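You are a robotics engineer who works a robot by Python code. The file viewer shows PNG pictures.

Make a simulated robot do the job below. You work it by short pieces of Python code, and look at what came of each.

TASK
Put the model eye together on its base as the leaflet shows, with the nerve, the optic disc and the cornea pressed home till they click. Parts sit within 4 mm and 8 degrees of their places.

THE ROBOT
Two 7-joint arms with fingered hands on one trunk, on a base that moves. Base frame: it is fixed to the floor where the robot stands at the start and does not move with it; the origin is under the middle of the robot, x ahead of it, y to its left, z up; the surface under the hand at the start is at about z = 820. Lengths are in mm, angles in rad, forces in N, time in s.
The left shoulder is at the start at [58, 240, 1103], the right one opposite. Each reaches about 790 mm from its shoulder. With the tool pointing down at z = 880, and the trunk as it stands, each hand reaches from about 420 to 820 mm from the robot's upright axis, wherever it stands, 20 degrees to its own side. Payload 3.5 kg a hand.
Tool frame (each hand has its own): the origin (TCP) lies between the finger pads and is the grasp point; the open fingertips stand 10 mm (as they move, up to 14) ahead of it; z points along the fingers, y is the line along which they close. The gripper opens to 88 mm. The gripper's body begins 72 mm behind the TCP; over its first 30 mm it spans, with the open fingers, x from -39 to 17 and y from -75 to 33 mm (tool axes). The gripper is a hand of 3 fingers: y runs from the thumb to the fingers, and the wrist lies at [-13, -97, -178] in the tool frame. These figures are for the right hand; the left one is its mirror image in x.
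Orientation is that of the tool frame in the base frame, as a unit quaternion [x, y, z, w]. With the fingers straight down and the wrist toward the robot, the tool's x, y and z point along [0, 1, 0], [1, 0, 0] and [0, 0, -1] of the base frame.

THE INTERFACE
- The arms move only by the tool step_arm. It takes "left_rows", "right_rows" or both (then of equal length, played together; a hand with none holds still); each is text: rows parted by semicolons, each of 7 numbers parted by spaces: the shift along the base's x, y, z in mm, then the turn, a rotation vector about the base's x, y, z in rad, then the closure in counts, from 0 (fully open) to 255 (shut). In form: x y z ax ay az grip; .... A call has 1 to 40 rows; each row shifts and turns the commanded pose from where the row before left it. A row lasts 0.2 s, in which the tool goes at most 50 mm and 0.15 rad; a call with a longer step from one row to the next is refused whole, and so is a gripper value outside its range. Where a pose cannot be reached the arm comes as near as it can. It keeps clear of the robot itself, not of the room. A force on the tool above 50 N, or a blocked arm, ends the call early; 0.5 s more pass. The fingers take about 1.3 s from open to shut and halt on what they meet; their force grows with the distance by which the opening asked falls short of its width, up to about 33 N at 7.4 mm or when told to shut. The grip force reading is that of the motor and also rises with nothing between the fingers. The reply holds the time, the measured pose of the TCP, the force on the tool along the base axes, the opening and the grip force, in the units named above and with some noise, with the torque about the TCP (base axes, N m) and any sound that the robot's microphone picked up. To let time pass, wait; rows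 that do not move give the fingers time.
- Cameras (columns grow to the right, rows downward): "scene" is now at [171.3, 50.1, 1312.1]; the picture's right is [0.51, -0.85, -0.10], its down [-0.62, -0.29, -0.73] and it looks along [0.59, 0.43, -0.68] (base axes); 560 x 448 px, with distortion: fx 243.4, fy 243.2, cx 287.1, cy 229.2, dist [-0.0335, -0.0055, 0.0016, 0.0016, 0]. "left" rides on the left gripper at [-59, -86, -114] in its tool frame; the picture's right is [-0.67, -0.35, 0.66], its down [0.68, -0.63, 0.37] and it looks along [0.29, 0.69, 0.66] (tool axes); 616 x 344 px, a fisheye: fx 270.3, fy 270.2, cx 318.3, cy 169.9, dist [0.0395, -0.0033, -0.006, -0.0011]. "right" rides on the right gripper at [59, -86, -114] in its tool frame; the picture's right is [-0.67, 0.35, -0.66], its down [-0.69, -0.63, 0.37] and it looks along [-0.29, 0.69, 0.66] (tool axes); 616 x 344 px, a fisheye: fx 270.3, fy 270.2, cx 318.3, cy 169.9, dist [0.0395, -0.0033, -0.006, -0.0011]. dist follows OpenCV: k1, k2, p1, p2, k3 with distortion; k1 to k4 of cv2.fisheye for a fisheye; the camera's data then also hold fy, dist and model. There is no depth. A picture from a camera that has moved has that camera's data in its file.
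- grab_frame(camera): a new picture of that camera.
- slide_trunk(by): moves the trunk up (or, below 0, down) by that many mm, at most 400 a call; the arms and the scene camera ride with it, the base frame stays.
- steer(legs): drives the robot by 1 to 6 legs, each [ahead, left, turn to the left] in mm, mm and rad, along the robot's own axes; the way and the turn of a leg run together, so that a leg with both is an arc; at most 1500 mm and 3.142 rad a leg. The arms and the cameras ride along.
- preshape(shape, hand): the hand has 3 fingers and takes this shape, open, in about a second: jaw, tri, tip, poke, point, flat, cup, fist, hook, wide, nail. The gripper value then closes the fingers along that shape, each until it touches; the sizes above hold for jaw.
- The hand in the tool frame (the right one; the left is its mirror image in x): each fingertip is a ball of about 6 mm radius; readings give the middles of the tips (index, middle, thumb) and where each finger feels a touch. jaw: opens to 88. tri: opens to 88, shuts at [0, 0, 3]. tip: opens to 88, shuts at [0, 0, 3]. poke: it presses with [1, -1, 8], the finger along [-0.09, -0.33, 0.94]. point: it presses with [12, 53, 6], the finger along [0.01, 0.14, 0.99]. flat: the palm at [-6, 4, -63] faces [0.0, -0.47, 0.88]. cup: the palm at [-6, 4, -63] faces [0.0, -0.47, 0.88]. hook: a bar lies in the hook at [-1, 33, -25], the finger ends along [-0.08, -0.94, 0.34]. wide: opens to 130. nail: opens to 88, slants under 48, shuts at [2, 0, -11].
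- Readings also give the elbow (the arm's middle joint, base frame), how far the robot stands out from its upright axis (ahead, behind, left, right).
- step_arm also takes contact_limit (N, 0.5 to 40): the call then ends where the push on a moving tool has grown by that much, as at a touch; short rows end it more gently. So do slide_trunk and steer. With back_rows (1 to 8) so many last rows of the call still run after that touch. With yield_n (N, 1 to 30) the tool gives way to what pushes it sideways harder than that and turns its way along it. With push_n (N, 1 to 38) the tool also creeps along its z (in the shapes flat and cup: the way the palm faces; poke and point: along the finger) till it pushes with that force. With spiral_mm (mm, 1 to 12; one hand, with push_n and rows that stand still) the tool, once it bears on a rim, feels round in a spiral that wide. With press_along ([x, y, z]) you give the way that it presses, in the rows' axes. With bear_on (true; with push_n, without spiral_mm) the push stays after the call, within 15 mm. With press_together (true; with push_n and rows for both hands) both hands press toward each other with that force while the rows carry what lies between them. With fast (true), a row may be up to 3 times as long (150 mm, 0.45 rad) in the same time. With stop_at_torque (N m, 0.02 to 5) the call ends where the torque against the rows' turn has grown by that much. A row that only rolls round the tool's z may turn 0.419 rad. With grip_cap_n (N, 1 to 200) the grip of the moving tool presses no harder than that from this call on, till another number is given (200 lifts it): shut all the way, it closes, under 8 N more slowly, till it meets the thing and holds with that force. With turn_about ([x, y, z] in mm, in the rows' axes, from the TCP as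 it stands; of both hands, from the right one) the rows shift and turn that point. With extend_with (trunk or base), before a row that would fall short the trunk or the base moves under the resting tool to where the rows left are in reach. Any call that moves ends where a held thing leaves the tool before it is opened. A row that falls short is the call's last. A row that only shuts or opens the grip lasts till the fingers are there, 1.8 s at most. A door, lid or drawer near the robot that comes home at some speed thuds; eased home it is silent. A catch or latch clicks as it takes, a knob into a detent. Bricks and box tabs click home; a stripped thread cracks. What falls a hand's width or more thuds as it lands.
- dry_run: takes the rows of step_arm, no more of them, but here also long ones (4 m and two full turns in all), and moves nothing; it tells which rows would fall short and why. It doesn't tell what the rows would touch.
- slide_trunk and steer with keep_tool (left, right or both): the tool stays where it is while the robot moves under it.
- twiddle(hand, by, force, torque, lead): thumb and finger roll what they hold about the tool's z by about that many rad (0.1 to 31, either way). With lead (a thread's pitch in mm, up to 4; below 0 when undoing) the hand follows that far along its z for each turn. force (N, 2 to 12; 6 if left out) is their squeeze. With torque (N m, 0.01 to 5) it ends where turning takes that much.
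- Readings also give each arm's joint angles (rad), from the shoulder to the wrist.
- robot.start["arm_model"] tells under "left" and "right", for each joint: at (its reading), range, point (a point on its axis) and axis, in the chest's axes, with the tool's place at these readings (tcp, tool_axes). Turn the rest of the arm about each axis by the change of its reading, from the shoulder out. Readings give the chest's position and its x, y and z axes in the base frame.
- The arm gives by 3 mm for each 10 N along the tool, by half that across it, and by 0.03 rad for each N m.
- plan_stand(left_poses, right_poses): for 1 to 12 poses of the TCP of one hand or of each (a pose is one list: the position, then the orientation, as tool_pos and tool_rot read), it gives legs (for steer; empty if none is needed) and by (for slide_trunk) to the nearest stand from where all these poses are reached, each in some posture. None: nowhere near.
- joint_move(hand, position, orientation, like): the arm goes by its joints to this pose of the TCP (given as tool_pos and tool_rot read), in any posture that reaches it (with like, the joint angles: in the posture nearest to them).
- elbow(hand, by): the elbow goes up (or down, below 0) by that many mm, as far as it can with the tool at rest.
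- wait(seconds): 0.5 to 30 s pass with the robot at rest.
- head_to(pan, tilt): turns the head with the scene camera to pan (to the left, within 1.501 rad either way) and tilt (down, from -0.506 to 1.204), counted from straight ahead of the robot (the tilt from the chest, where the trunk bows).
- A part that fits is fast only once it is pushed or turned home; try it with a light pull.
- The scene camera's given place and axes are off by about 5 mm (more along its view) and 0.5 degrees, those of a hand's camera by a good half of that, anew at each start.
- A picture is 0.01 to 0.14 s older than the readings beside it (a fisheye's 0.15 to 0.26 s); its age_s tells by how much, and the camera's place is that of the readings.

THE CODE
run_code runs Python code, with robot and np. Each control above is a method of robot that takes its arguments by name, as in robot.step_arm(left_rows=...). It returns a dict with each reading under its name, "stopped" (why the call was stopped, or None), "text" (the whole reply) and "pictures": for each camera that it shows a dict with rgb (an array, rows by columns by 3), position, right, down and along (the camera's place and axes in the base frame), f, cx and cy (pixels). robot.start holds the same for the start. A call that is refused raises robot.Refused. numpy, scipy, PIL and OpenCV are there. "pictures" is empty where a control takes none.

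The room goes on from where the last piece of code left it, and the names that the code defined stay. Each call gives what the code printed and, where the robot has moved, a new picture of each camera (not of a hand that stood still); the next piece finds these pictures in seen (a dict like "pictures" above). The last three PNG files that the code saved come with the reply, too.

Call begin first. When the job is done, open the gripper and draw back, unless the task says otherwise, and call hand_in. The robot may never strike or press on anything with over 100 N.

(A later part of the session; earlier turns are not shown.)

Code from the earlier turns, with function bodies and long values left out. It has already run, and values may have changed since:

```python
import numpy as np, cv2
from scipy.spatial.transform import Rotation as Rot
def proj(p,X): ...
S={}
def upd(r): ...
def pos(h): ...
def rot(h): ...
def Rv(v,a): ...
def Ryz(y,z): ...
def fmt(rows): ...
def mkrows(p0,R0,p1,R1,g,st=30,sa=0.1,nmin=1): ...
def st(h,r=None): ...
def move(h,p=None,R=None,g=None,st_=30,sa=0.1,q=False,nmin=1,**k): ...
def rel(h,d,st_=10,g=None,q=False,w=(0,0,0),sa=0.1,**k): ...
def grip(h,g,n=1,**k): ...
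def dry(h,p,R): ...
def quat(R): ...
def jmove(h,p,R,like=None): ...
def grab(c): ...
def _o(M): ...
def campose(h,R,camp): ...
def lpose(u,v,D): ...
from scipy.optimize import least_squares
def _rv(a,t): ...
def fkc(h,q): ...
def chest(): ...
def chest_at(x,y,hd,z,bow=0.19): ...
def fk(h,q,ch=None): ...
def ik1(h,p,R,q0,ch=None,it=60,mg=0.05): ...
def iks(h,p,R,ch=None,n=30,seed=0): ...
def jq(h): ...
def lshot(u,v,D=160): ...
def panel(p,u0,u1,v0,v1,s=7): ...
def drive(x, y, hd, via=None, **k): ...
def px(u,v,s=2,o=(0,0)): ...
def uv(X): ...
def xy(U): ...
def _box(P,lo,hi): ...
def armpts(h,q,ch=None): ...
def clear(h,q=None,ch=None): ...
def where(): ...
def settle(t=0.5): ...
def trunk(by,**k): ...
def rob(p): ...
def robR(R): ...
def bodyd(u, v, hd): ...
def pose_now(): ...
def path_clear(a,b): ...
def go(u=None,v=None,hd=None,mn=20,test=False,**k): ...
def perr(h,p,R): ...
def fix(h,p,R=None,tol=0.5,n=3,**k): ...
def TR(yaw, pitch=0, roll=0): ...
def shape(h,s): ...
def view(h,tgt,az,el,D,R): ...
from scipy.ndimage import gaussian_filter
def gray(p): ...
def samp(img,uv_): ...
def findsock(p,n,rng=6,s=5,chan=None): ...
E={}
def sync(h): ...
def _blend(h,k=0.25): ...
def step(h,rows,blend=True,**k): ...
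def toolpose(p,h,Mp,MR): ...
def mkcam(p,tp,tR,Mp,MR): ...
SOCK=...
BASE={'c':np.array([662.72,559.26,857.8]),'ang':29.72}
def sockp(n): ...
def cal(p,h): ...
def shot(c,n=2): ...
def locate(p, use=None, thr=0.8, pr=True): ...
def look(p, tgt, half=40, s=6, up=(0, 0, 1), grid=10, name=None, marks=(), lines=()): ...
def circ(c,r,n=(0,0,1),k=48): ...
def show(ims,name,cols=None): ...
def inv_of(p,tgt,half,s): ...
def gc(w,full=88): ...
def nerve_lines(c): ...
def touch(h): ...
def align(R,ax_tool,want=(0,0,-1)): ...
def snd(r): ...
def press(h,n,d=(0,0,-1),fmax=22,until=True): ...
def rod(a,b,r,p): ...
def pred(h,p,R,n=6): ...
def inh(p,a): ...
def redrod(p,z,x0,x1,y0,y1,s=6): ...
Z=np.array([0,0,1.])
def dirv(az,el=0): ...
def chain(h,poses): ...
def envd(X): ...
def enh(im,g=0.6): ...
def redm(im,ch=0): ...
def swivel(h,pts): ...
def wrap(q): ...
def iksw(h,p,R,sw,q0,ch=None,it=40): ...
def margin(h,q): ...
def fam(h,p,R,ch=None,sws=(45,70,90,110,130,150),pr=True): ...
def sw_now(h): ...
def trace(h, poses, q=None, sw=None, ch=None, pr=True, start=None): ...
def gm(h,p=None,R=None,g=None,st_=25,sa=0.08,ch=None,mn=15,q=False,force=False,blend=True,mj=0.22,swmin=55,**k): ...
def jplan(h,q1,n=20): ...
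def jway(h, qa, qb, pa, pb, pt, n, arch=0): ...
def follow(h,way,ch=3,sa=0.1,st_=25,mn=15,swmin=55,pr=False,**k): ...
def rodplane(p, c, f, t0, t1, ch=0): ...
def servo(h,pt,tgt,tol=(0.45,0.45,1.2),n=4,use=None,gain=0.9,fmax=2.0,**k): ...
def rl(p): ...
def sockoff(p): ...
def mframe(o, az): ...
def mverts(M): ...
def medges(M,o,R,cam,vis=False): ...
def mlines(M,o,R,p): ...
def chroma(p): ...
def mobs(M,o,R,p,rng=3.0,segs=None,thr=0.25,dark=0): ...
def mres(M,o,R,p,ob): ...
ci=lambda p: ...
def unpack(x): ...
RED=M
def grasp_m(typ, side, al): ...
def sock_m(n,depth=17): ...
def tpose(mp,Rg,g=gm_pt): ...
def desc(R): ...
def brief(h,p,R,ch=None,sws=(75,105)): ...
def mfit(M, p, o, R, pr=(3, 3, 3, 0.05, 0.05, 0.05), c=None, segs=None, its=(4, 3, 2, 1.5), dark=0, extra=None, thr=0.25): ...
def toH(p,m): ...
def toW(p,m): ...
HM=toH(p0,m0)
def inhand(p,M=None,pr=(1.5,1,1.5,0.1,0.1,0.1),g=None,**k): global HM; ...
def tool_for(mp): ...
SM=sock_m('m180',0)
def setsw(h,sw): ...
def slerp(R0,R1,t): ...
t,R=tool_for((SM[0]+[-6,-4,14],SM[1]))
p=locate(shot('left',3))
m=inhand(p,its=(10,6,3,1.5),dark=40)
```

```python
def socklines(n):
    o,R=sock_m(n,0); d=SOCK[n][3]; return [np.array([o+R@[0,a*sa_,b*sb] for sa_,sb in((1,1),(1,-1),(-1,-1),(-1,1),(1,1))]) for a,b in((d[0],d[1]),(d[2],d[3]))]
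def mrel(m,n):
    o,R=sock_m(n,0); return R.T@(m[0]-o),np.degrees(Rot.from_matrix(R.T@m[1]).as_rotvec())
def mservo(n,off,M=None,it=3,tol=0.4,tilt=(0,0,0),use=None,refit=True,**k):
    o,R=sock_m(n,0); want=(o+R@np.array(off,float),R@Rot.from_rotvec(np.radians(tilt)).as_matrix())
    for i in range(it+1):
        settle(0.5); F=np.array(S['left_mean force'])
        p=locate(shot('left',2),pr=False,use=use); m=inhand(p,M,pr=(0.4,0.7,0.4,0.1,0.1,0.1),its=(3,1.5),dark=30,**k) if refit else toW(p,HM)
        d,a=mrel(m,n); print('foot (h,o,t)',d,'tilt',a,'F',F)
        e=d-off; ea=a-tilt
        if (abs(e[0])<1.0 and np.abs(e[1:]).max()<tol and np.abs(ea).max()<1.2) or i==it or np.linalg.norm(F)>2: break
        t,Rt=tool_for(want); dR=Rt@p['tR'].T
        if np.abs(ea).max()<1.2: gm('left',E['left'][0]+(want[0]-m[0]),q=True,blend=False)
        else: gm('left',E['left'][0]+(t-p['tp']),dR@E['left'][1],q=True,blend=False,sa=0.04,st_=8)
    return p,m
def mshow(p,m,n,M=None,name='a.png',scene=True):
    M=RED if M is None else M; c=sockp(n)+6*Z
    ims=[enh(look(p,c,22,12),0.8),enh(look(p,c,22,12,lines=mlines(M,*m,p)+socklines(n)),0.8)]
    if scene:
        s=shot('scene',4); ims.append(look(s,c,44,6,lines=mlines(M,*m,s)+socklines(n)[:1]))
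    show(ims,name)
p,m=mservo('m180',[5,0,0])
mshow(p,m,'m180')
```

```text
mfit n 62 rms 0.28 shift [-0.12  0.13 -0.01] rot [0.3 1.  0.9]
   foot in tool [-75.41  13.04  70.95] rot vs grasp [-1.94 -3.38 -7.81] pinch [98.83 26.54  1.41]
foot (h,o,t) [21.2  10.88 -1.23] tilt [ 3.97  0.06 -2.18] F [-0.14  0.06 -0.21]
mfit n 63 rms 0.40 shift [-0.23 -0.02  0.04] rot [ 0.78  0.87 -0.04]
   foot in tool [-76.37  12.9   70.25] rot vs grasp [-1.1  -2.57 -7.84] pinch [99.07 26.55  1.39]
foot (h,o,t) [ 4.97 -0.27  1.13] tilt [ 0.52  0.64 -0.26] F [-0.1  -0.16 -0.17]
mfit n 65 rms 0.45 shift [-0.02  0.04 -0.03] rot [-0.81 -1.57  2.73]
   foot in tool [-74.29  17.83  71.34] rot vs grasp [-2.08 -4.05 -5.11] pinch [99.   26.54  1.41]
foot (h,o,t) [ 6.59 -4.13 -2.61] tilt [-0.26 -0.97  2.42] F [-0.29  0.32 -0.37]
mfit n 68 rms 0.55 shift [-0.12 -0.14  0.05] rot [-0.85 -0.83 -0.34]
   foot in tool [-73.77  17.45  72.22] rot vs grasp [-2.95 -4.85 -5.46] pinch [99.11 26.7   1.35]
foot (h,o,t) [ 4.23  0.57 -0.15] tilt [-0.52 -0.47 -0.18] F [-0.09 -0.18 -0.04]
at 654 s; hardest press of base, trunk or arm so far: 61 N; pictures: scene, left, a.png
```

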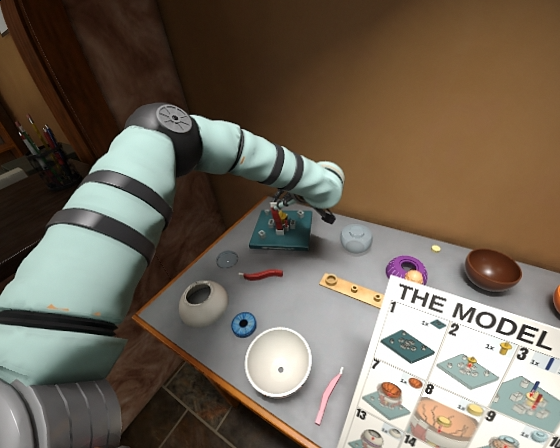

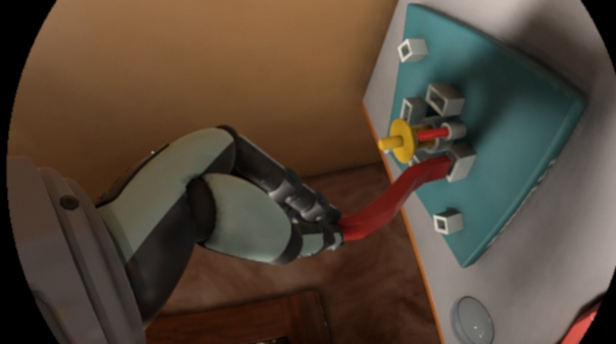

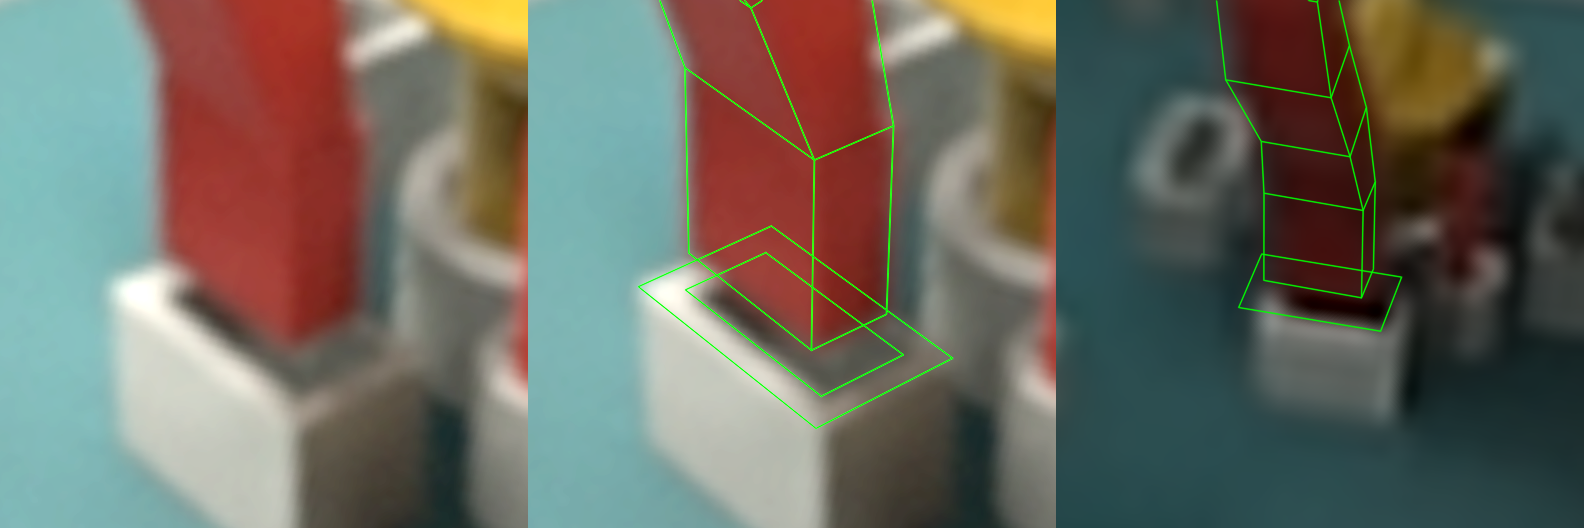

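```python
for i in range(4):
    settle(0.5); print(S['time'],S['left_finger_force'],touch('left')); p=locate(shot('left',1),pr=False); m=inhand(p,pr=(0.4,0.7,0.4,0.1,0.1,0.1),its=(3,1.5),dark=30); print(*mrel(m,'m180'))
```

```text
654.5 8.1 ['left_fingertips: [[-6.7, 4.4, 3.3], [8.9, 6.8, 3.3], [-1.1, -6.2, 3.0]]', 'left_touch: [[-5.4, 0.8, 3.3], [9.6, 2.6, 2.8], [-0.7, -3.0, 3.5]]']
mfit n 69 rms 0.39 shift [-0.08  0.21  0.04] rot [-0.88  2.54 -1.56]
   foot in tool [-77.36  14.18  69.15] rot vs grasp [-3.64 -2.31 -7.13] pinch [99.28 26.5   1.27]
[3.43 3.56 4.69] [-1.4   2.06 -1.76]
655.6 8.0 ['left_fingertips: [[-6.7, 4.4, 3.3], [8.9, 6.8, 3.3], [-1.1, -6.2, 3.0]]', 'left_touch: [[-5.3, 1.1, 3.0], [9.2, 3.1, 3.1], [-0.2, -2.7, 3.0]]']
mfit n 68 rms 0.30 shift [-0.07 -0.02  0.06] rot [ 0.04 -0.04  0.01]
   foot in tool [-77.39  14.22  69.21] rot vs grasp [-3.6  -2.35 -7.11] pinch [99.35 26.52  1.22]
[3.37 3.51 4.66] [-1.35  2.02 -1.75]
656.6 8.2 ['left_fingertips: [[-6.7, 4.4, 3.3], [8.9, 6.8, 3.3], [-1.1, -6.2, 3.0]]', 'left_touch: [[-4.9, 1.4, 3.1], [8.9, 4.0, 3.7], [-0.7, -3.0, 3.3]]']
mfit n 68 rms 0.25 shift [-0.04 -0.    0.04] rot [ 0.07 -0.1   0.07]
   foot in tool [-77.3   14.35  69.35] rot vs grasp [-3.54 -2.45 -7.04] pinch [99.39 26.53  1.18]
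[3.32 3.37 4.5 ] [-1.28  1.92 -1.68]
657.6 8.2 ['left_fingertips: [[-6.7, 4.4, 3.3], [8.9, 6.8, 3.3], [-1.1, -6.2, 3.0]]', 'left_touch: [[-5.1, 0.8, 2.4], [8.2, 2.9, 2.7], [-1.4, -2.5, 3.3]]']
mfit n 68 rms 0.30 shift [-0.03 -0.02  0.04] rot [ 0.4  -0.06  0.02]
   foot in tool [-77.15  14.41  69.55] rot vs grasp [-3.14 -2.53 -7.  ] pinch [99.41 26.54  1.16]
[3.55 3.38 4.17] [-0.92  1.82 -1.69]
at 658 s; hardest press of base, trunk or arm so far: 61 N; pictures: scene
```

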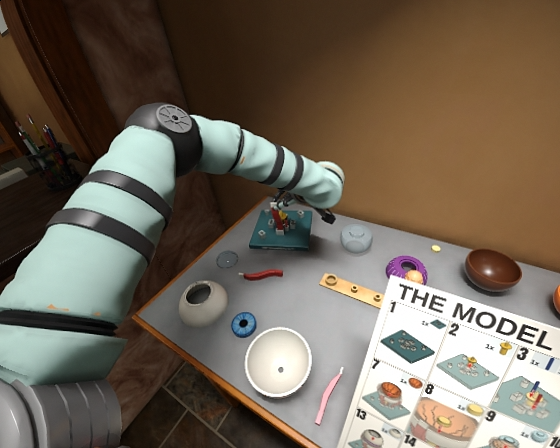

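```python
p=locate(shot('left',3),pr=False); m=inhand(p,pr=(0.4,0.7,0.4,0.1,0.1,0.1),its=(3,1.5),dark=30); print(*mrel(m,'m180'))
mshow(p,m,'m180')
look(p,m[0]+m[1]@[45,15,0],(50,70),7,name='b.png',lines=mlines(RED,*m,p),marks=[o[5] for o in mfit.ob]);
```

```text
mfit n 67 rms 0.35 shift [ 0.03 -0.13  0.08] rot [0.81 0.59 0.1 ]
   foot in tool [-77.6   14.65  68.99] rot vs grasp [-2.29 -1.99 -6.9 ] pinch [99.4  26.66  1.1 ]
[3.4  3.07 4.94] [-0.06  2.44 -1.58]
at 659 s; hardest press of base, trunk or arm so far: 61 N; pictures: scene, a.png, b.png
```

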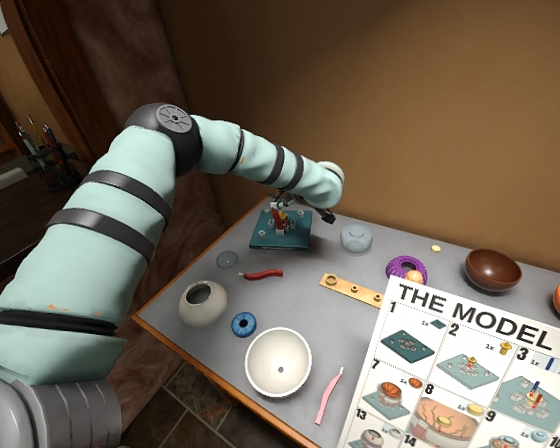

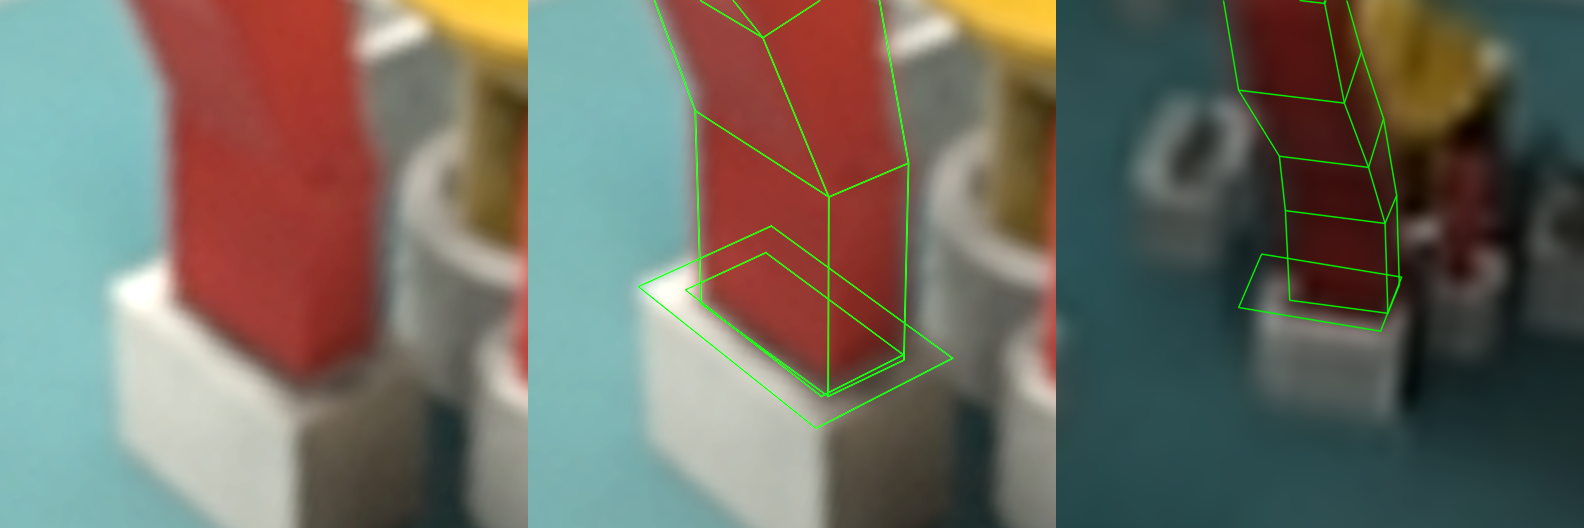

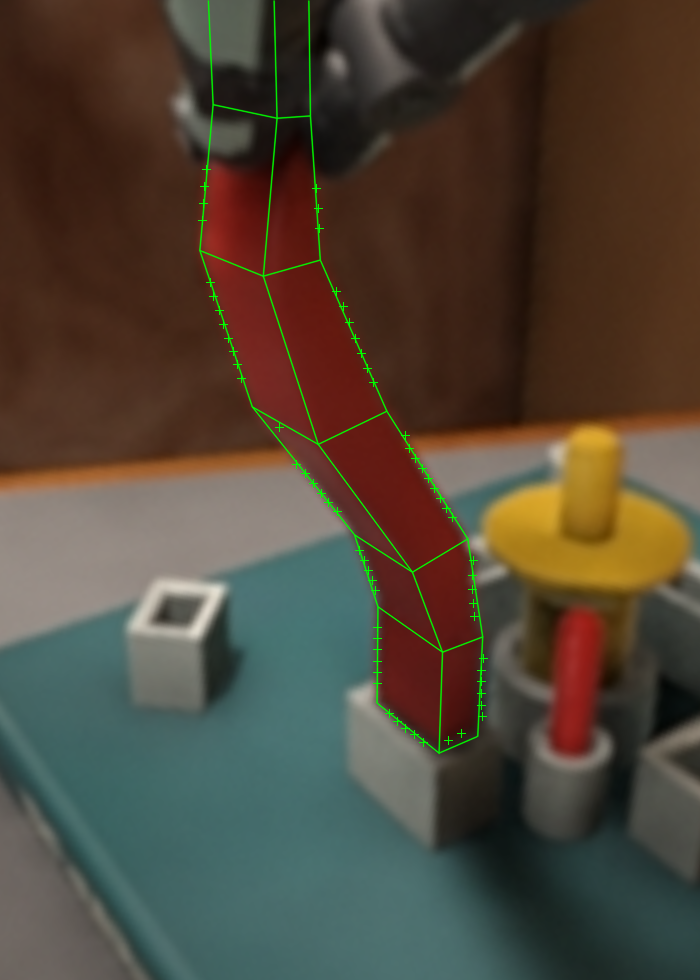

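```python
def scenecal(s,use=None):
    ob=[(n,f_[0],f_[2]) for n in(use or SOCK) for f_ in[findsock_s(s,n)] if f_ and f_[1]>0.6]
    med=np.median([o[2] for o in ob],0); ob=[o for o in ob if np.linalg.norm(o[2]-med)<1.5]
    def cam(d):
        q=dict(s); q['position']=s['position']+d[0]*np.array(s['right'])+d[1]*np.array(s['down']); return q
    r=least_squares(lambda d:np.concatenate([proj(cam(d),sockp(n))-u for n,u,_ in ob]),np.zeros(2)); print('scenecal',[o[0] for o in ob],r.x,np.std(r.fun).round(2)); return cam(r.x)
def findsock_s(p,n,rng=8,s=2):
    r,az,kind,d=SOCK[n]; c=sockp(n); a=np.radians(az+BASE['ang']); e1=np.array([np.cos(a),np.sin(a),0]); e2=np.array([-np.sin(a),np.cos(a),0])
    k=int((max(d)+4)*s); K=k+int(rng*s); g=np.arange(-K,K+1)/s; A,B=np.meshgrid(g,g,indexing='ij')
    im=samp(p['rgb'][...,0].astype(np.float32),proj(p,c+A[...,None]*e1+B[...,None]*e2))
    A,B=A[K-k:K+k+1,K-k:K+k+1],B[K-k:K+k+1,K-k:K+k+1]
    if kind=='o': rr=np.hypot(A,B); t=(rr<d[0])&(rr>d[1])
    else: t=(abs(A)<d[0])&(abs(B)<d[1])&~((abs(A)<d[2])&(abs(B)<d[3]))
    hp=lambda x,a_,b_:gaussian_filter(x,a_*s)-gaussian_filter(x,b_*s)
    M=cv2.matchTemplate(hp(im,0.3,3),hp(t.astype(np.float32),1.6,3.3),cv2.TM_CCOEFF_NORMED); i,j=np.unravel_index(M.argmax(),M.shape)
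    if min(i,j)==0 or i==M.shape[0]-1 or j==M.shape[1]-1: return None
    sub=lambda a_,b_,c_:0.5*(a_-c_)/(a_-2*b_+c_)
    X=c+(i+sub(M[i-1,j],M[i,j],M[i+1,j])-(K-k))/s*e1+(j+sub(M[i,j-1],M[i,j],M[i,j+1])-(K-k))/s*e2
    return proj(p,X),float(M.max()),X-c
def mshow(p,m,n,M=None,name='a.png',scene=True):
    M=RED if M is None else M; c=sockp(n)+6*Z
    ims=[enh(look(p,c,22,12),0.8),enh(look(p,c,22,12,lines=mlines(M,*m,p)+socklines(n)),0.8)]
    if scene:
        try:
            s=scenecal(shot('scene',4)); ims.append(enh(look(s,c,33,8,lines=mlines(M,*m,s)+socklines(n)[:1]),0.8))
        except Exception as e: print('scene',e)
    show(ims,name)
p,m=mservo('m180',[3,0,0.4],it=2,tol=0.5)
r=rel('left',[0,0,-9],st_=1,contact_limit=2)
settle(0.5); F=S['left_mean force']; p=locate(shot('left',2),pr=False); print('if rigid',mrel(toW(p,HM),'m180'),F)
mshow(p,toW(p,HM),'m180')
```

```text
mfit n 67 rms 0.31 shift [ 0.02 -0.03  0.05] rot [ 0.14 -0.09 -0.04]
   foot in tool [-77.48  14.62  69.11] rot vs grasp [-2.16 -2.09 -6.93] pinch [99.38 26.68  1.05]
foot (h,o,t) [3.62 3.13 4.7 ] tilt [ 0.04  2.31 -1.65] F [-0.58 -0.41 -0.15]
mfit n 65 rms 0.40 shift [ 0.    0.53 -0.09] rot [ 4.17 -1.69  4.23]
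   foot in tool [-72.96  21.45  71.85] rot vs grasp [ 1.83 -3.94 -2.59] pinch [99.2  26.08  1.28]
foot (h,o,t) [ 5.82 -6.62 -4.63] tilt [ 4.25 -1.45  4.03] F [ 0.05  0.19 -0.49]
mfit n 69 rms 0.33 shift [-0.32 -0.54  0.12] rot [ 0.36 -1.12 -0.03]
   foot in tool [-71.82  21.84  73.53] rot vs grasp [ 2.16 -5.07 -2.63] pinch [99.5  26.61  1.17]
foot (h,o,t) [ 2.93 -0.56 -2.7 ] tilt [ 0.12 -1.66 -0.02] F [-0.04 -0.08 -0.24]
left p=[611.2 523.9 962.2] F=[ 0.2 -0.9  0.5] T=[-0.03 -0.03 -0.01] open=0.0 ff=8.2 STOP:stopped in row 4 (left hand): the force on the tool changed by as much as was asked; the commanded pose now lies on the row's line, as far along as the tool got
if rigid (array([ 2.1 ,  0.34, -2.56]), array([ 0.08, -1.63,  0.04])) [0.31, -0.27, 0.35]
scenecal ['a', 'm90', 'p1', 'p2'] [-3.42 -2.19] 0.14
at 667 s; hardest press of base, trunk or arm so far: 61 N; pictures: scene, left, a.png
```

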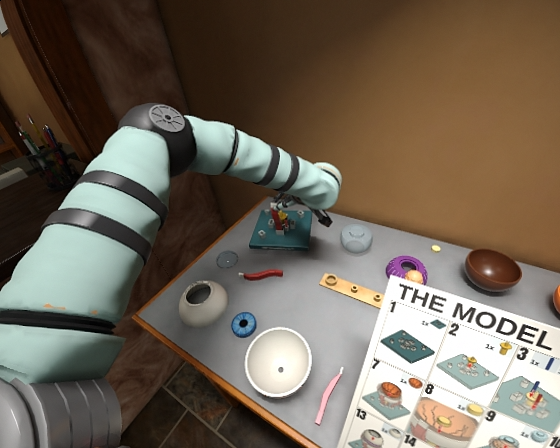

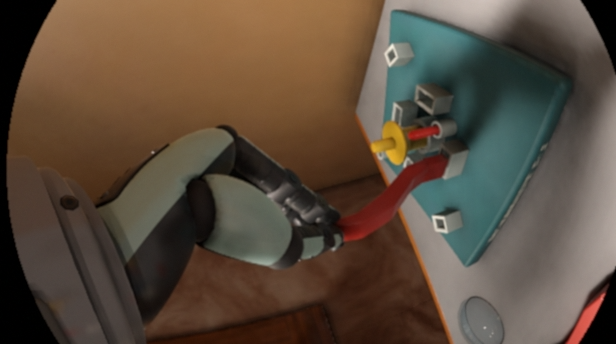

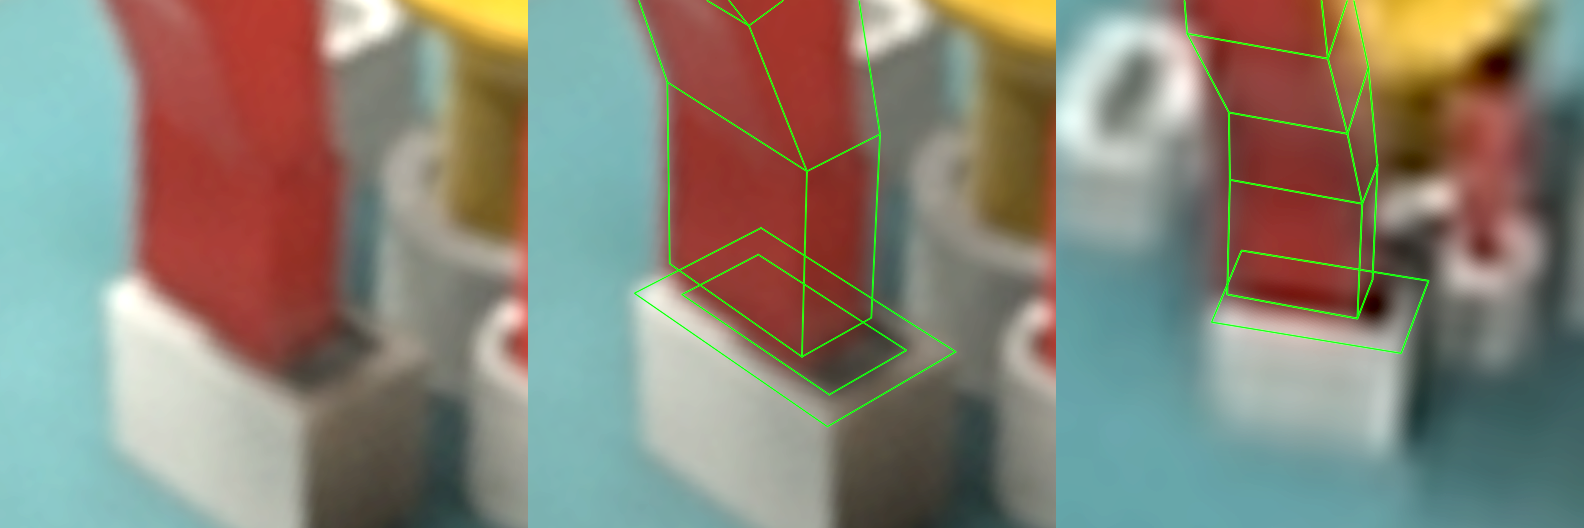

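```python
def mservo(n,off,M=None,it=3,tol=0.4,tilt=(0,0,0),use=None,atol=3.5,**k):
    o,R=sock_m(n,0); want=(o+R@np.array(off,float),R@Rot.from_rotvec(np.radians(tilt)).as_matrix())
    for i in range(it+1):
        settle(0.5); F=np.array(S['left_mean force'])
        p=locate(shot('left',2),pr=False,use=use); m=inhand(p,M,pr=(0.3,0.7,0.3,0.1,0.1,0.1),its=(4,2.5,1.5),dark=30,**k)
        d,a=mrel(m,n); print('>> foot (h,o,t)',d,'tilt',a,'F',F)
        e=d-off; ea=a-tilt
        if (abs(e[0])<1.2 and np.abs(e[1:]).max()<tol and np.abs(ea).max()<atol) or i==it or np.linalg.norm(F)>2: break
        t,Rt=tool_for(want); dR=Rt@p['tR'].T
        if np.abs(ea).max()<atol: rel('left',want[0]-m[0],st_=2,q=True)
        else: gm('left',E['left'][0]+(t-p['tp']),dR@E['left'][1],q=True,blend=False,sa=0.03,st_=5)
    return p,m
rel('left',[0,0,1.5],q=True)
p,m=mservo('m180',[2.5,0,0],it=3,tol=0.5)
r=rel('left',[0,0,-9],st_=1,contact_limit=2)
settle(0.5); F=S['left_mean force']; p=locate(shot('left',2),pr=False); print('if rigid',mrel(toW(p,HM),'m180'),F)
mshow(p,toW(p,HM),'m180')
```

```text
mfit n 69 rms 0.28 shift [-0.1   0.48 -0.02] rot [-2.28  0.19 -2.56]
   foot in tool [-73.6   16.94  73.14] rot vs grasp [ 0.   -4.78 -5.29] pinch [99.68 26.18  1.11]
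>> foot (h,o,t) [ 2.03  4.97 -1.67] tilt [-2.03 -1.46 -2.66] F [ 0.31  0.37 -0.17]
mfit n 69 rms 0.39 shift [ 0.36 -0.13 -0.03] rot [-0.78  0.61 -0.83]
   foot in tool [-74.5   15.64  72.08] rot vs grasp [-0.71 -4.14 -6.15] pinch [99.36 26.33  1.12]
>> foot (h,o,t) [1.46 1.69 2.45] tilt [-2.79 -0.85 -3.46] F [-0.32  0.29 -0.39]
mfit n 67 rms 0.31 shift [-0.06 -0.02  0.03] rot [ 1.5  -0.9   2.15]
   foot in tool [-72.47  19.43  73.23] rot vs grasp [ 0.65 -5.1  -3.94] pinch [99.33 26.32  1.13]
>> foot (h,o,t) [ 3.43 -3.75 -2.72] tilt [-1.37 -1.76 -1.29] F [ 0.07  0.14 -0.47]
mfit n 69 rms 0.41 shift [ 0.18 -0.62  0.01] rot [-0.3   1.61 -0.82]
   foot in tool [-74.63  18.64  71.2 ] rot vs grasp [ 0.45 -3.48 -4.76] pinch [99.2  26.95  1.1 ]
>> foot (h,o,t) [2.47 0.58 2.42] tilt [-1.66 -0.13 -2.11] F [ 0.25 -0.23 -0.14]
left p=[615.9 524.  955.2] F=[-0.9 -0.8  0.1] T=[-0.01  0.01 -0.02] open=0.0 ff=7.3
locate: none
if rigid (array([-5.83,  0.44,  3.25]), array([-1.68, -0.12, -2.07])) [-0.31, 0.12, -0.5]
scenecal ['a', 'm90', 'm180', 'p1', 'p2'] [-3.23 -2.33] 0.14
at 678 s; hardest press of base, trunk or arm so far: 61 N; pictures: scene, left, a.png
```

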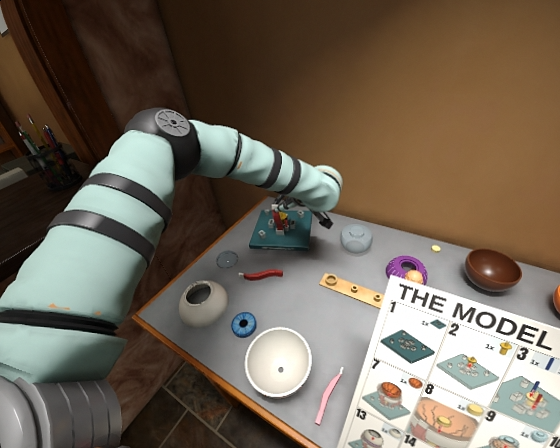

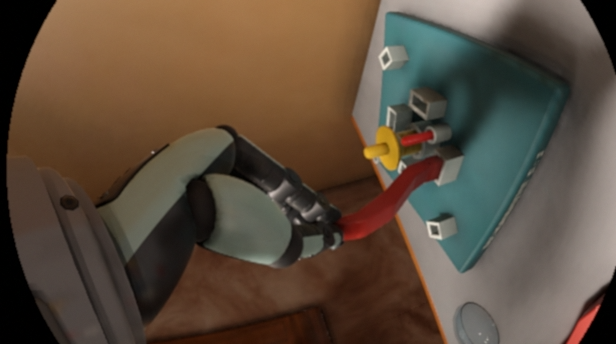

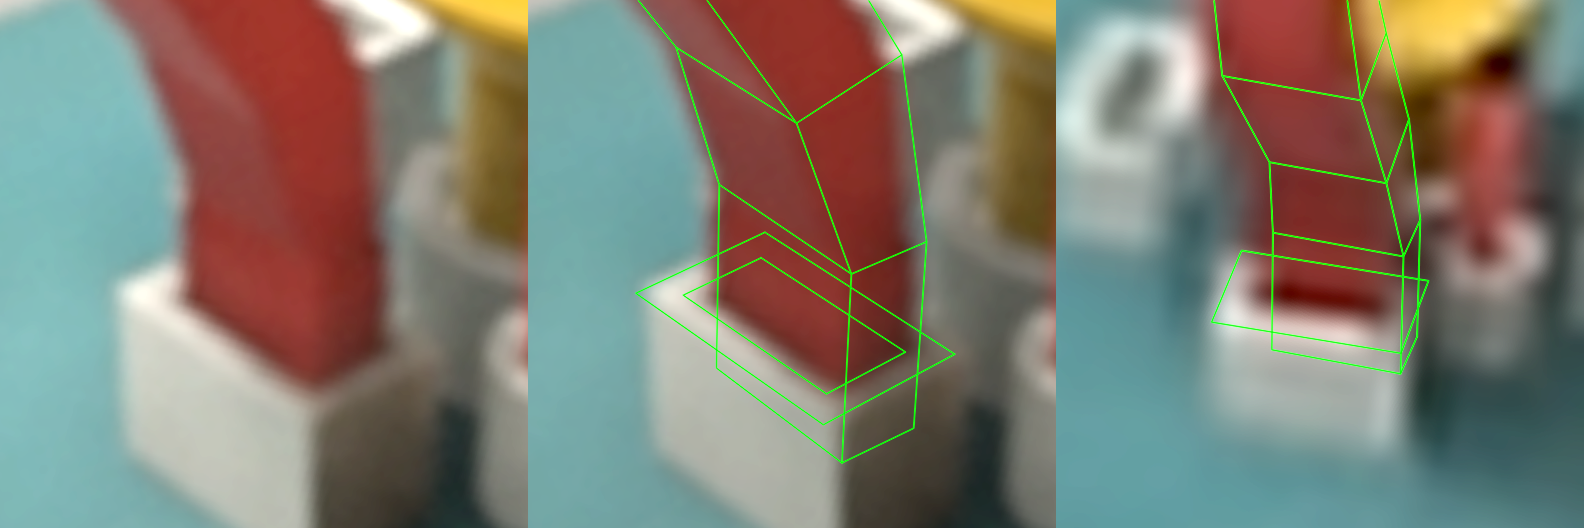

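```python
o_,R_=sock_m('m180',0)
r=rel('left',R_@[-13,2.5,-1.5],st_=1,contact_limit=2.5)
settle(0.5); F=S['left_mean force']; p=locate(shot('left',2),pr=False); print('if rigid',mrel(toW(p,HM),'m180'),F)
grip('left',gc(24)); settle(1.0)
rel('left',rot('left')@[0,0,-30],st_=6)
p=locate(shot('left',3)); m=mfit(RED,p,*sock_m('m180'),pr=(1,0.5,0.5,0.03,0.04,0.04),c=(9,0,0),segs=(1,2,3,4),dark=30); print(mrel(m,'m180'))
look(p,m[0]+m[1]@[55,15,0],(50,70),7,name='a.png',lines=mlines(RED,*m,p));
```

```text
left p=[613.5 524.5 944.7] F=[-0.7  0.1  0.6] T=[-0.01 -0.03  0.02] open=0.0 ff=8.3 STOP:stopped in row 14 (left hand): the force on the tool changed by as much as was asked; the commanded pose now lies on the row's line, as far along as the tool got
locate: none
if rigid (array([-16.33,   1.81,   2.64]), array([-1.64, -0.09, -2.08])) [-0.49, -0.51, 1.13]
left p=[612.6 525.4 944. ] F=[ 0.4  0.  -0.1] T=[ 0.06 -0.04  0.01] open=23.4 ff=0.1
left p=[623.2 505.1 964.3] F=[ 0.5 -0.4 -0.6] T=[0.04 0.02 0.  ] open=23.3 ff=0.2
locate ['p1'] shift [-0.23  0.68  0.73] [ 0.03 -0.02  0.03] rms px 0.10
mfit n 53 rms 0.23 shift [ 0.72  0.23 -0.11] rot [-1.46 -1.43  2.63]
(array([-16.27,  -0.18,  -0.33]), array([-1.46, -1.43,  2.63]))
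at 687 s; hardest press of base, trunk or arm so far: 61 N; pictures: scene, left, a.png
```

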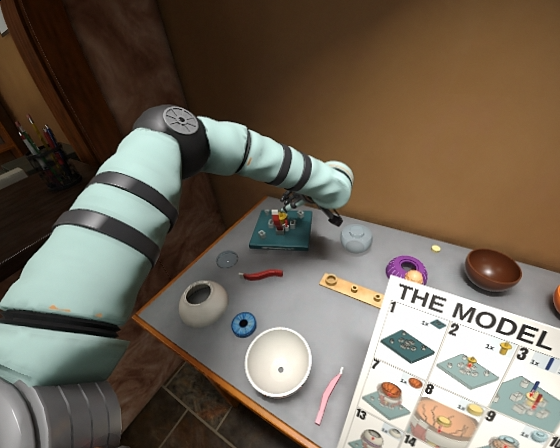

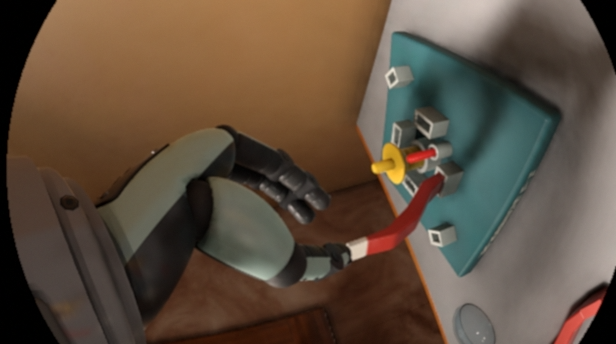

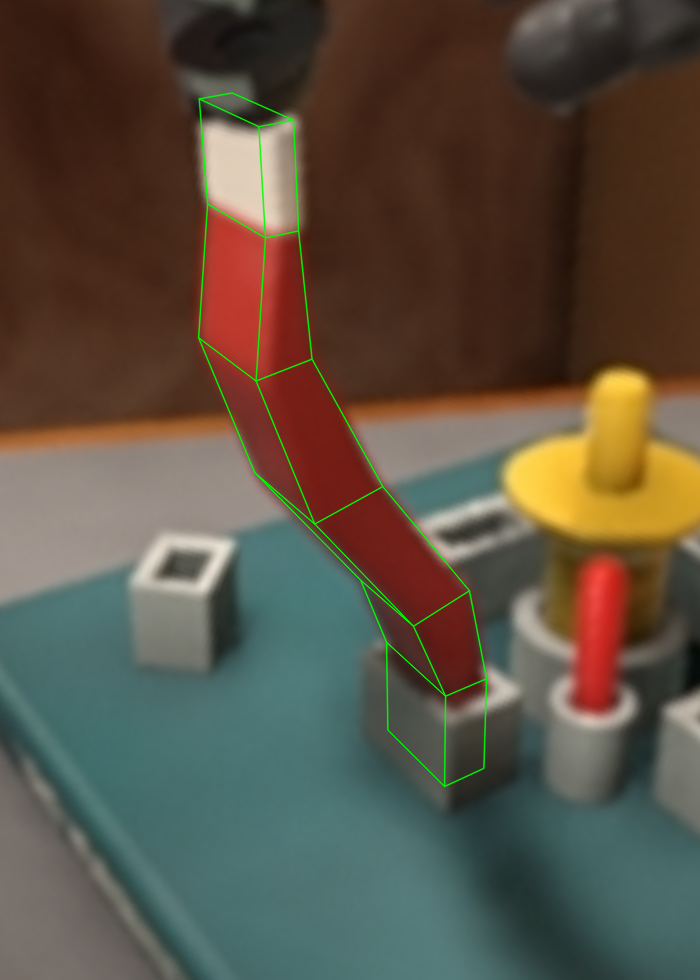

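```python
MS=m
def grasp_m(typ,side,al,tilt=0):
    a=np.radians(al); z=np.array([-np.sin(a),0,-side*np.cos(a)]); R=Ryz([0,typ,0],z)
    return Rv([0,0,1],tilt)@R
g2=np.array([69.5,24.5,-1.5])
for al in(45,35):
    Rg=grasp_m(-1,-1,al,20); print(Rg[:,1])
    for nm,mp in[('m180',MS),('m270',sock_m('m270')),('m270 up',(sock_m('m270')[0]+25*Z,sock_m('m270')[1]))]:
        print(al,nm,end=' '); brief('left',*tpose(mp,Rg,g2),sws=(80,100,120))
```

```text
[ 0.34 -0.94  0.  ]
45 m180 y az 28 z az -40 el -42
    b-1 sw80 [ 0.45  1.22 -0.37  1.63  1.24 -0.27  0.86] m 0.88 ('ledge', 48)
    b-1 sw100 [ 0.69  1.43 -0.82  1.64 -0.33 -0.09  2.57] m 0.43 ('ledge', 38)
    b-1 sw120 [ 1.24  1.52 -1.6   1.66 -1.14 -0.35 -2.55] m 0.45 ('sclera2', 62)
    b+1 sw80 [ 0.45  1.22 -0.37  1.63 -2.04  0.27 -2.42] m 0.58 ('ledge', 48)
    b+1 sw120 [ 1.24  1.52 -1.6   1.66  1.83  0.35  0.41] m 0.86 ('sclera2', 62)
45 m270 y az 120 z az 49 el -42
    b-1 sw80 [ 1.33  0.56 -1.12  0.96  0.99 -2.35 -2.8 ] m 0.20 ('vit', 51)
    b-1 sw100 [ 1.48  0.6  -1.48  0.97  1.28 -2.26 -2.69] m 0.31 ('vit', 51)
    b-1 sw120 [ 1.64  0.59 -1.84  0.96  1.51 -2.1  -2.65] m 0.35 ('vit', 51)
    b+1 sw80 [ 1.33  0.56 -1.12  0.96  2.39  2.35 -1.4 ] m 0.47 ('vit', 51)
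45 m270 up y az 120 z az 49 el -42
    b-1 sw80 [ 1.35  0.59 -1.11  1.01  1.05 -2.42 -2.79] m 0.22 ('vit', 73)
    b-1 sw100 [ 1.52  0.64 -1.47  1.02  1.33 -2.32 -2.68] m 0.33 ('vit', 73)
    b-1 sw120 [ 1.68  0.63 -1.83  1.02  1.55 -2.14 -2.64] m 0.36 ('vit', 74)
    b+1 sw80 [ 1.35  0.59 -1.11  1.01  2.35  2.42 -1.49] m 0.45 ('vit', 73)
[ 0.34 -0.94  0.  ]
35 m180 y az 28 z az -46 el -33
    b-1 sw80 [ 0.44  1.19 -0.38  1.52  2.34 -0.23 -0.19] m 0.52 ('sclera2', 41)
    b-1 sw100 [ 0.66  1.38 -0.82  1.53 -2.3  -0.22 -1.61] m 0.56 ('ledge', 40)
    b-1 sw120 [ 1.13  1.48 -1.52  1.55 -1.61 -0.49 -1.94] m 0.97 ('sclera2', 46)
    b+1 sw80 [ 0.44  1.19 -0.38  1.52 -0.9   0.23  2.82] m 0.18 ('sclera2', 41)
    b+1 sw100 [ 0.66  1.38 -0.82  1.53  0.75  0.22  1.4 ] m 0.98 ('ledge', 40)
    b+1 sw120 [ 1.13  1.48 -1.52  1.55  1.28  0.49  0.95] m 0.97 ('sclera2', 46)
35 m270 y az 120 z az 43 el -33
    b-1 sw80 [ 1.26  0.59 -1.13  1.07  0.83 -2.32 -2.7 ] m 0.30 ('vit', 43)
    b-1 sw100 [ 1.43  0.64 -1.48  1.07  1.14 -2.27 -2.54] m 0.46 ('vit', 43)
    b-1 sw120 [ 1.61  0.62 -1.85  1.07  1.38 -2.13 -2.46] m 0.54 ('vit', 43)
    b+1 sw80 [ 1.26  0.59 -1.12  1.07  2.27  2.32 -1.27] m 0.54 ('vit', 43)
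    b+1 sw100 [ 1.43  0.64 -1.48  1.07  2.64  2.27 -1.04] m 0.22 ('vit', 43)
35 m270 up y az 120 z az 43 el -33
    b-1 sw80 [ 1.29  0.63 -1.11  1.13  0.89 -2.38 -2.7 ] m 0.31 ('vit', 63)
    b-1 sw100 [ 1.47  0.68 -1.48  1.13  1.19 -2.32 -2.54] m 0.47 ('vit', 63)
    b-1 sw120 [ 1.65  0.66 -1.85  1.13  1.42 -2.17 -2.46] m 0.54 ('vit', 63)
    b+1 sw80 [ 1.29  0.63 -1.11  1.13  2.24  2.38 -1.35] m 0.48 ('vit', 63)
    b+1 sw100 [ 1.47  0.68 -1.47  1.13  2.62  2.32 -1.11] m 0.24 ('vit', 63)
at 687 s; hardest press of base, trunk or arm so far: 61 N; pictures: none, as the robot has not moved
```

```python
gm_pt=np.array([102,28,-1.0]); PJ=np.array([-0.3,0,3.5])
RgF=grasp_m(-1,-1,38)
t,R=tpose(MS,RgF,gm_pt); brief('left',t,R,sws=(70,85,100))
t2,R2_=tpose((sock_m('m270')[0]+25*Z,sock_m('m270')[1]),RgF,gm_pt); brief('left',t2,R2_,sws=(85,100,115))
rel('left',[0,0,40],st_=10,q=True)
gm('left',[600,510,1020],TR(30,0,15),q=True)
shape('left','tip'); grip('left',gc(22),grip_cap_n=200)
setsw('left',95)
gm('left',[600,530,1020],TR(30,0,-20))
setsw('left',82)
gm('left',t-R@[0,0,40]+[0,0,20],R)
p=locate(shot('left',3)); m=mfit(RED,p,*MS,pr=(.5,0.5,0.5,0.02,0.03,0.03),c=(9,0,0),segs=(1,2,3,4),dark=30); print(mrel(m,'m180'))
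look(p,m[0]+m[1]@[55,15,0],(50,70),7,name='a.png',lines=mlines(RED,*m,p));
```

```text
y az 28 z az -60 el -39
    b-1 sw70 [ 0.53  1.18 -0.21  1.55  1.75 -0.78  0.89] m 0.97 ('ledge', 55)
    b-1 sw85 [ 0.62  1.35 -0.48  1.55  1.9  -0.56  0.8 ] m 0.96 ('ledge', 41)
    b-1 sw100 [ 0.85  1.49 -0.88  1.57  2.18 -0.35  0.57] m 0.68 ('ledge', 47)
    b+1 sw70 [ 0.53  1.18 -0.21  1.55 -1.79  0.78 -2.66] m 0.34 ('ledge', 55)
    b+1 sw85 [ 0.62  1.35 -0.48  1.55 -1.53  0.56 -2.63] m 0.37 ('ledge', 41)
    b+1 sw100 [ 0.85  1.49 -0.88  1.57 -1.13  0.35 -2.75] m 0.25 ('ledge', 47)
y az 120 z az 30 el -38
    b-1 sw85 [ 1.41  0.79 -1.14  1.28  1.23 -2.28 -2.56] m 0.44 ('vit', 125)
    b-1 sw100 [ 1.57  0.83 -1.44  1.28  1.38 -2.15 -2.5 ] m 0.50 ('vit', 125)
    b-1 sw115 [ 1.74  0.83 -1.74  1.28  1.5  -1.98 -2.47] m 0.53 ('vit', 125)
    b+1 sw85 [ 1.41  0.79 -1.14  1.28  2.71  2.28 -1.08] m 0.15 ('vit', 125)
tip 86.3 [[-1.5, 49.0, 2.0], [8.8, -1.9, -36.2], [0.3, -49.3, 2.5]]
left p=[ 598.2  510.5 1019.8] F=[-0.2  0.2 -0.4] T=[ 0.02  0.   -0.01] open=19.0 ff=0.1
elbow -80 None sw 98 [ 1.66  1.28 -1.32  1.65  1.63 -1.77  1.59] ('ledge', 145)
err 1.3 mm 0.2 deg q [ 1.38  1.53 -1.11  1.66  1.7  -1.07  1.34] sw 96 ('ledge', 96) left p=[ 600.9  530.9 1019.6] F=[-0.3 -0.5  0.4] T=[-0.02 -0.04 -0.02] open=20.5 ff=0.0
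elbow -50 None sw 82 [ 1.07  1.42 -0.65  1.65  1.65 -1.3   1.36] ('ledge', 68)
err 1.7 mm 0.4 deg q [ 0.56  1.41 -0.31  1.56  2.02 -0.69  0.79] sw 82 ('ledge', 34) left p=[587.9 554.3 989.8] F=[0.7 0.3 0.6] T=[-0.01  0.01  0.  ] open=20.5 ff=0.1
locate ['p2'] shift [ 0.31 -0.24  0.1 ] [-0.01 -0.01 -0.  ] rms px 0.04
mfit n 62 rms 0.77 shift [0.2  9.77 4.31] rot [ 14.46   3.13 -11.7 ]
(array([-16.52,  11.46,   4.4 ]), array([13.07,  1.89, -8.93]))
at 704 s; hardest press of base, trunk or arm so far: 61 N; pictures: scene, left, a.png
```

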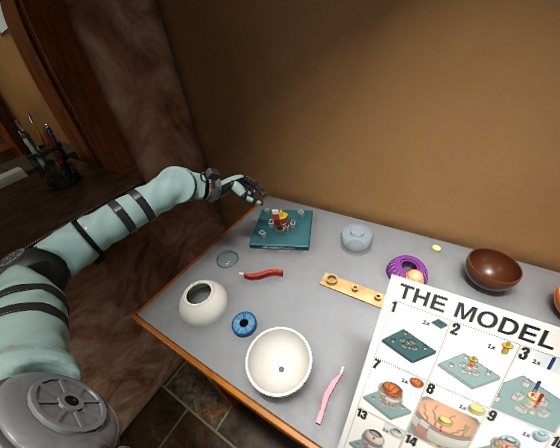

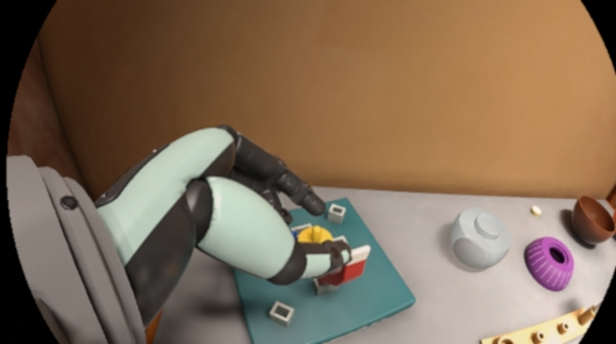

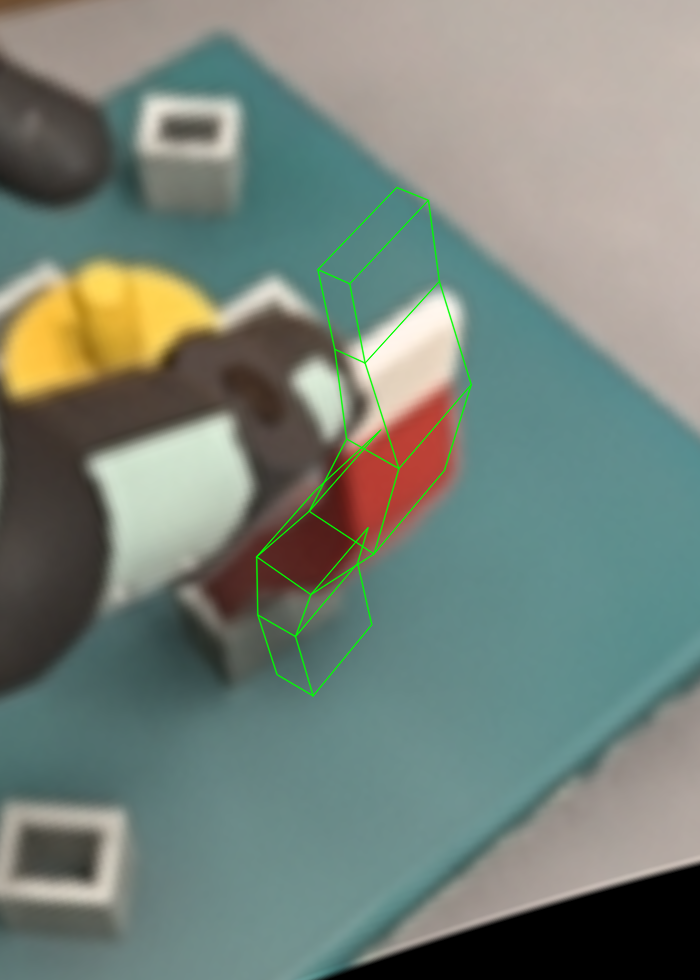

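```python
im0=look(p,MS[0]+MS[1]@[70,20,0],(40,45),8,lines=mlines(RED,*MS,p))
gm('left',t-R@[0,0,20],R,st_=8,q=True)
gm('left',t,R,st_=4,contact_limit=2.5)
p=locate(shot('left',3)); print(MS[1].T@(inh(p,PJ)-MS[0]))
show([im0,look(p,MS[0]+MS[1]@[70,20,0],(40,45),8),look(p,MS[0]+MS[1]@[70,20,0],(40,45),8,lines=mlines(RED,*MS,p),marks=[inh(p,PJ)])],'a.png')
```

```text
err 0.8 mm 0.4 deg q [ 0.58  1.32 -0.4   1.57  1.85 -0.6   0.84] sw 82 ('ledge', 42) left p=[603.1 527.3 945.6] F=[-1.   0.7  0.9] T=[ 0.   -0.01 -0.03] open=20.5 ff=0.0
locate: none
[101.63  28.41  -0.56]
at 707 s; hardest press of base, trunk or arm so far: 61 N; pictures: scene, left, a.png
```

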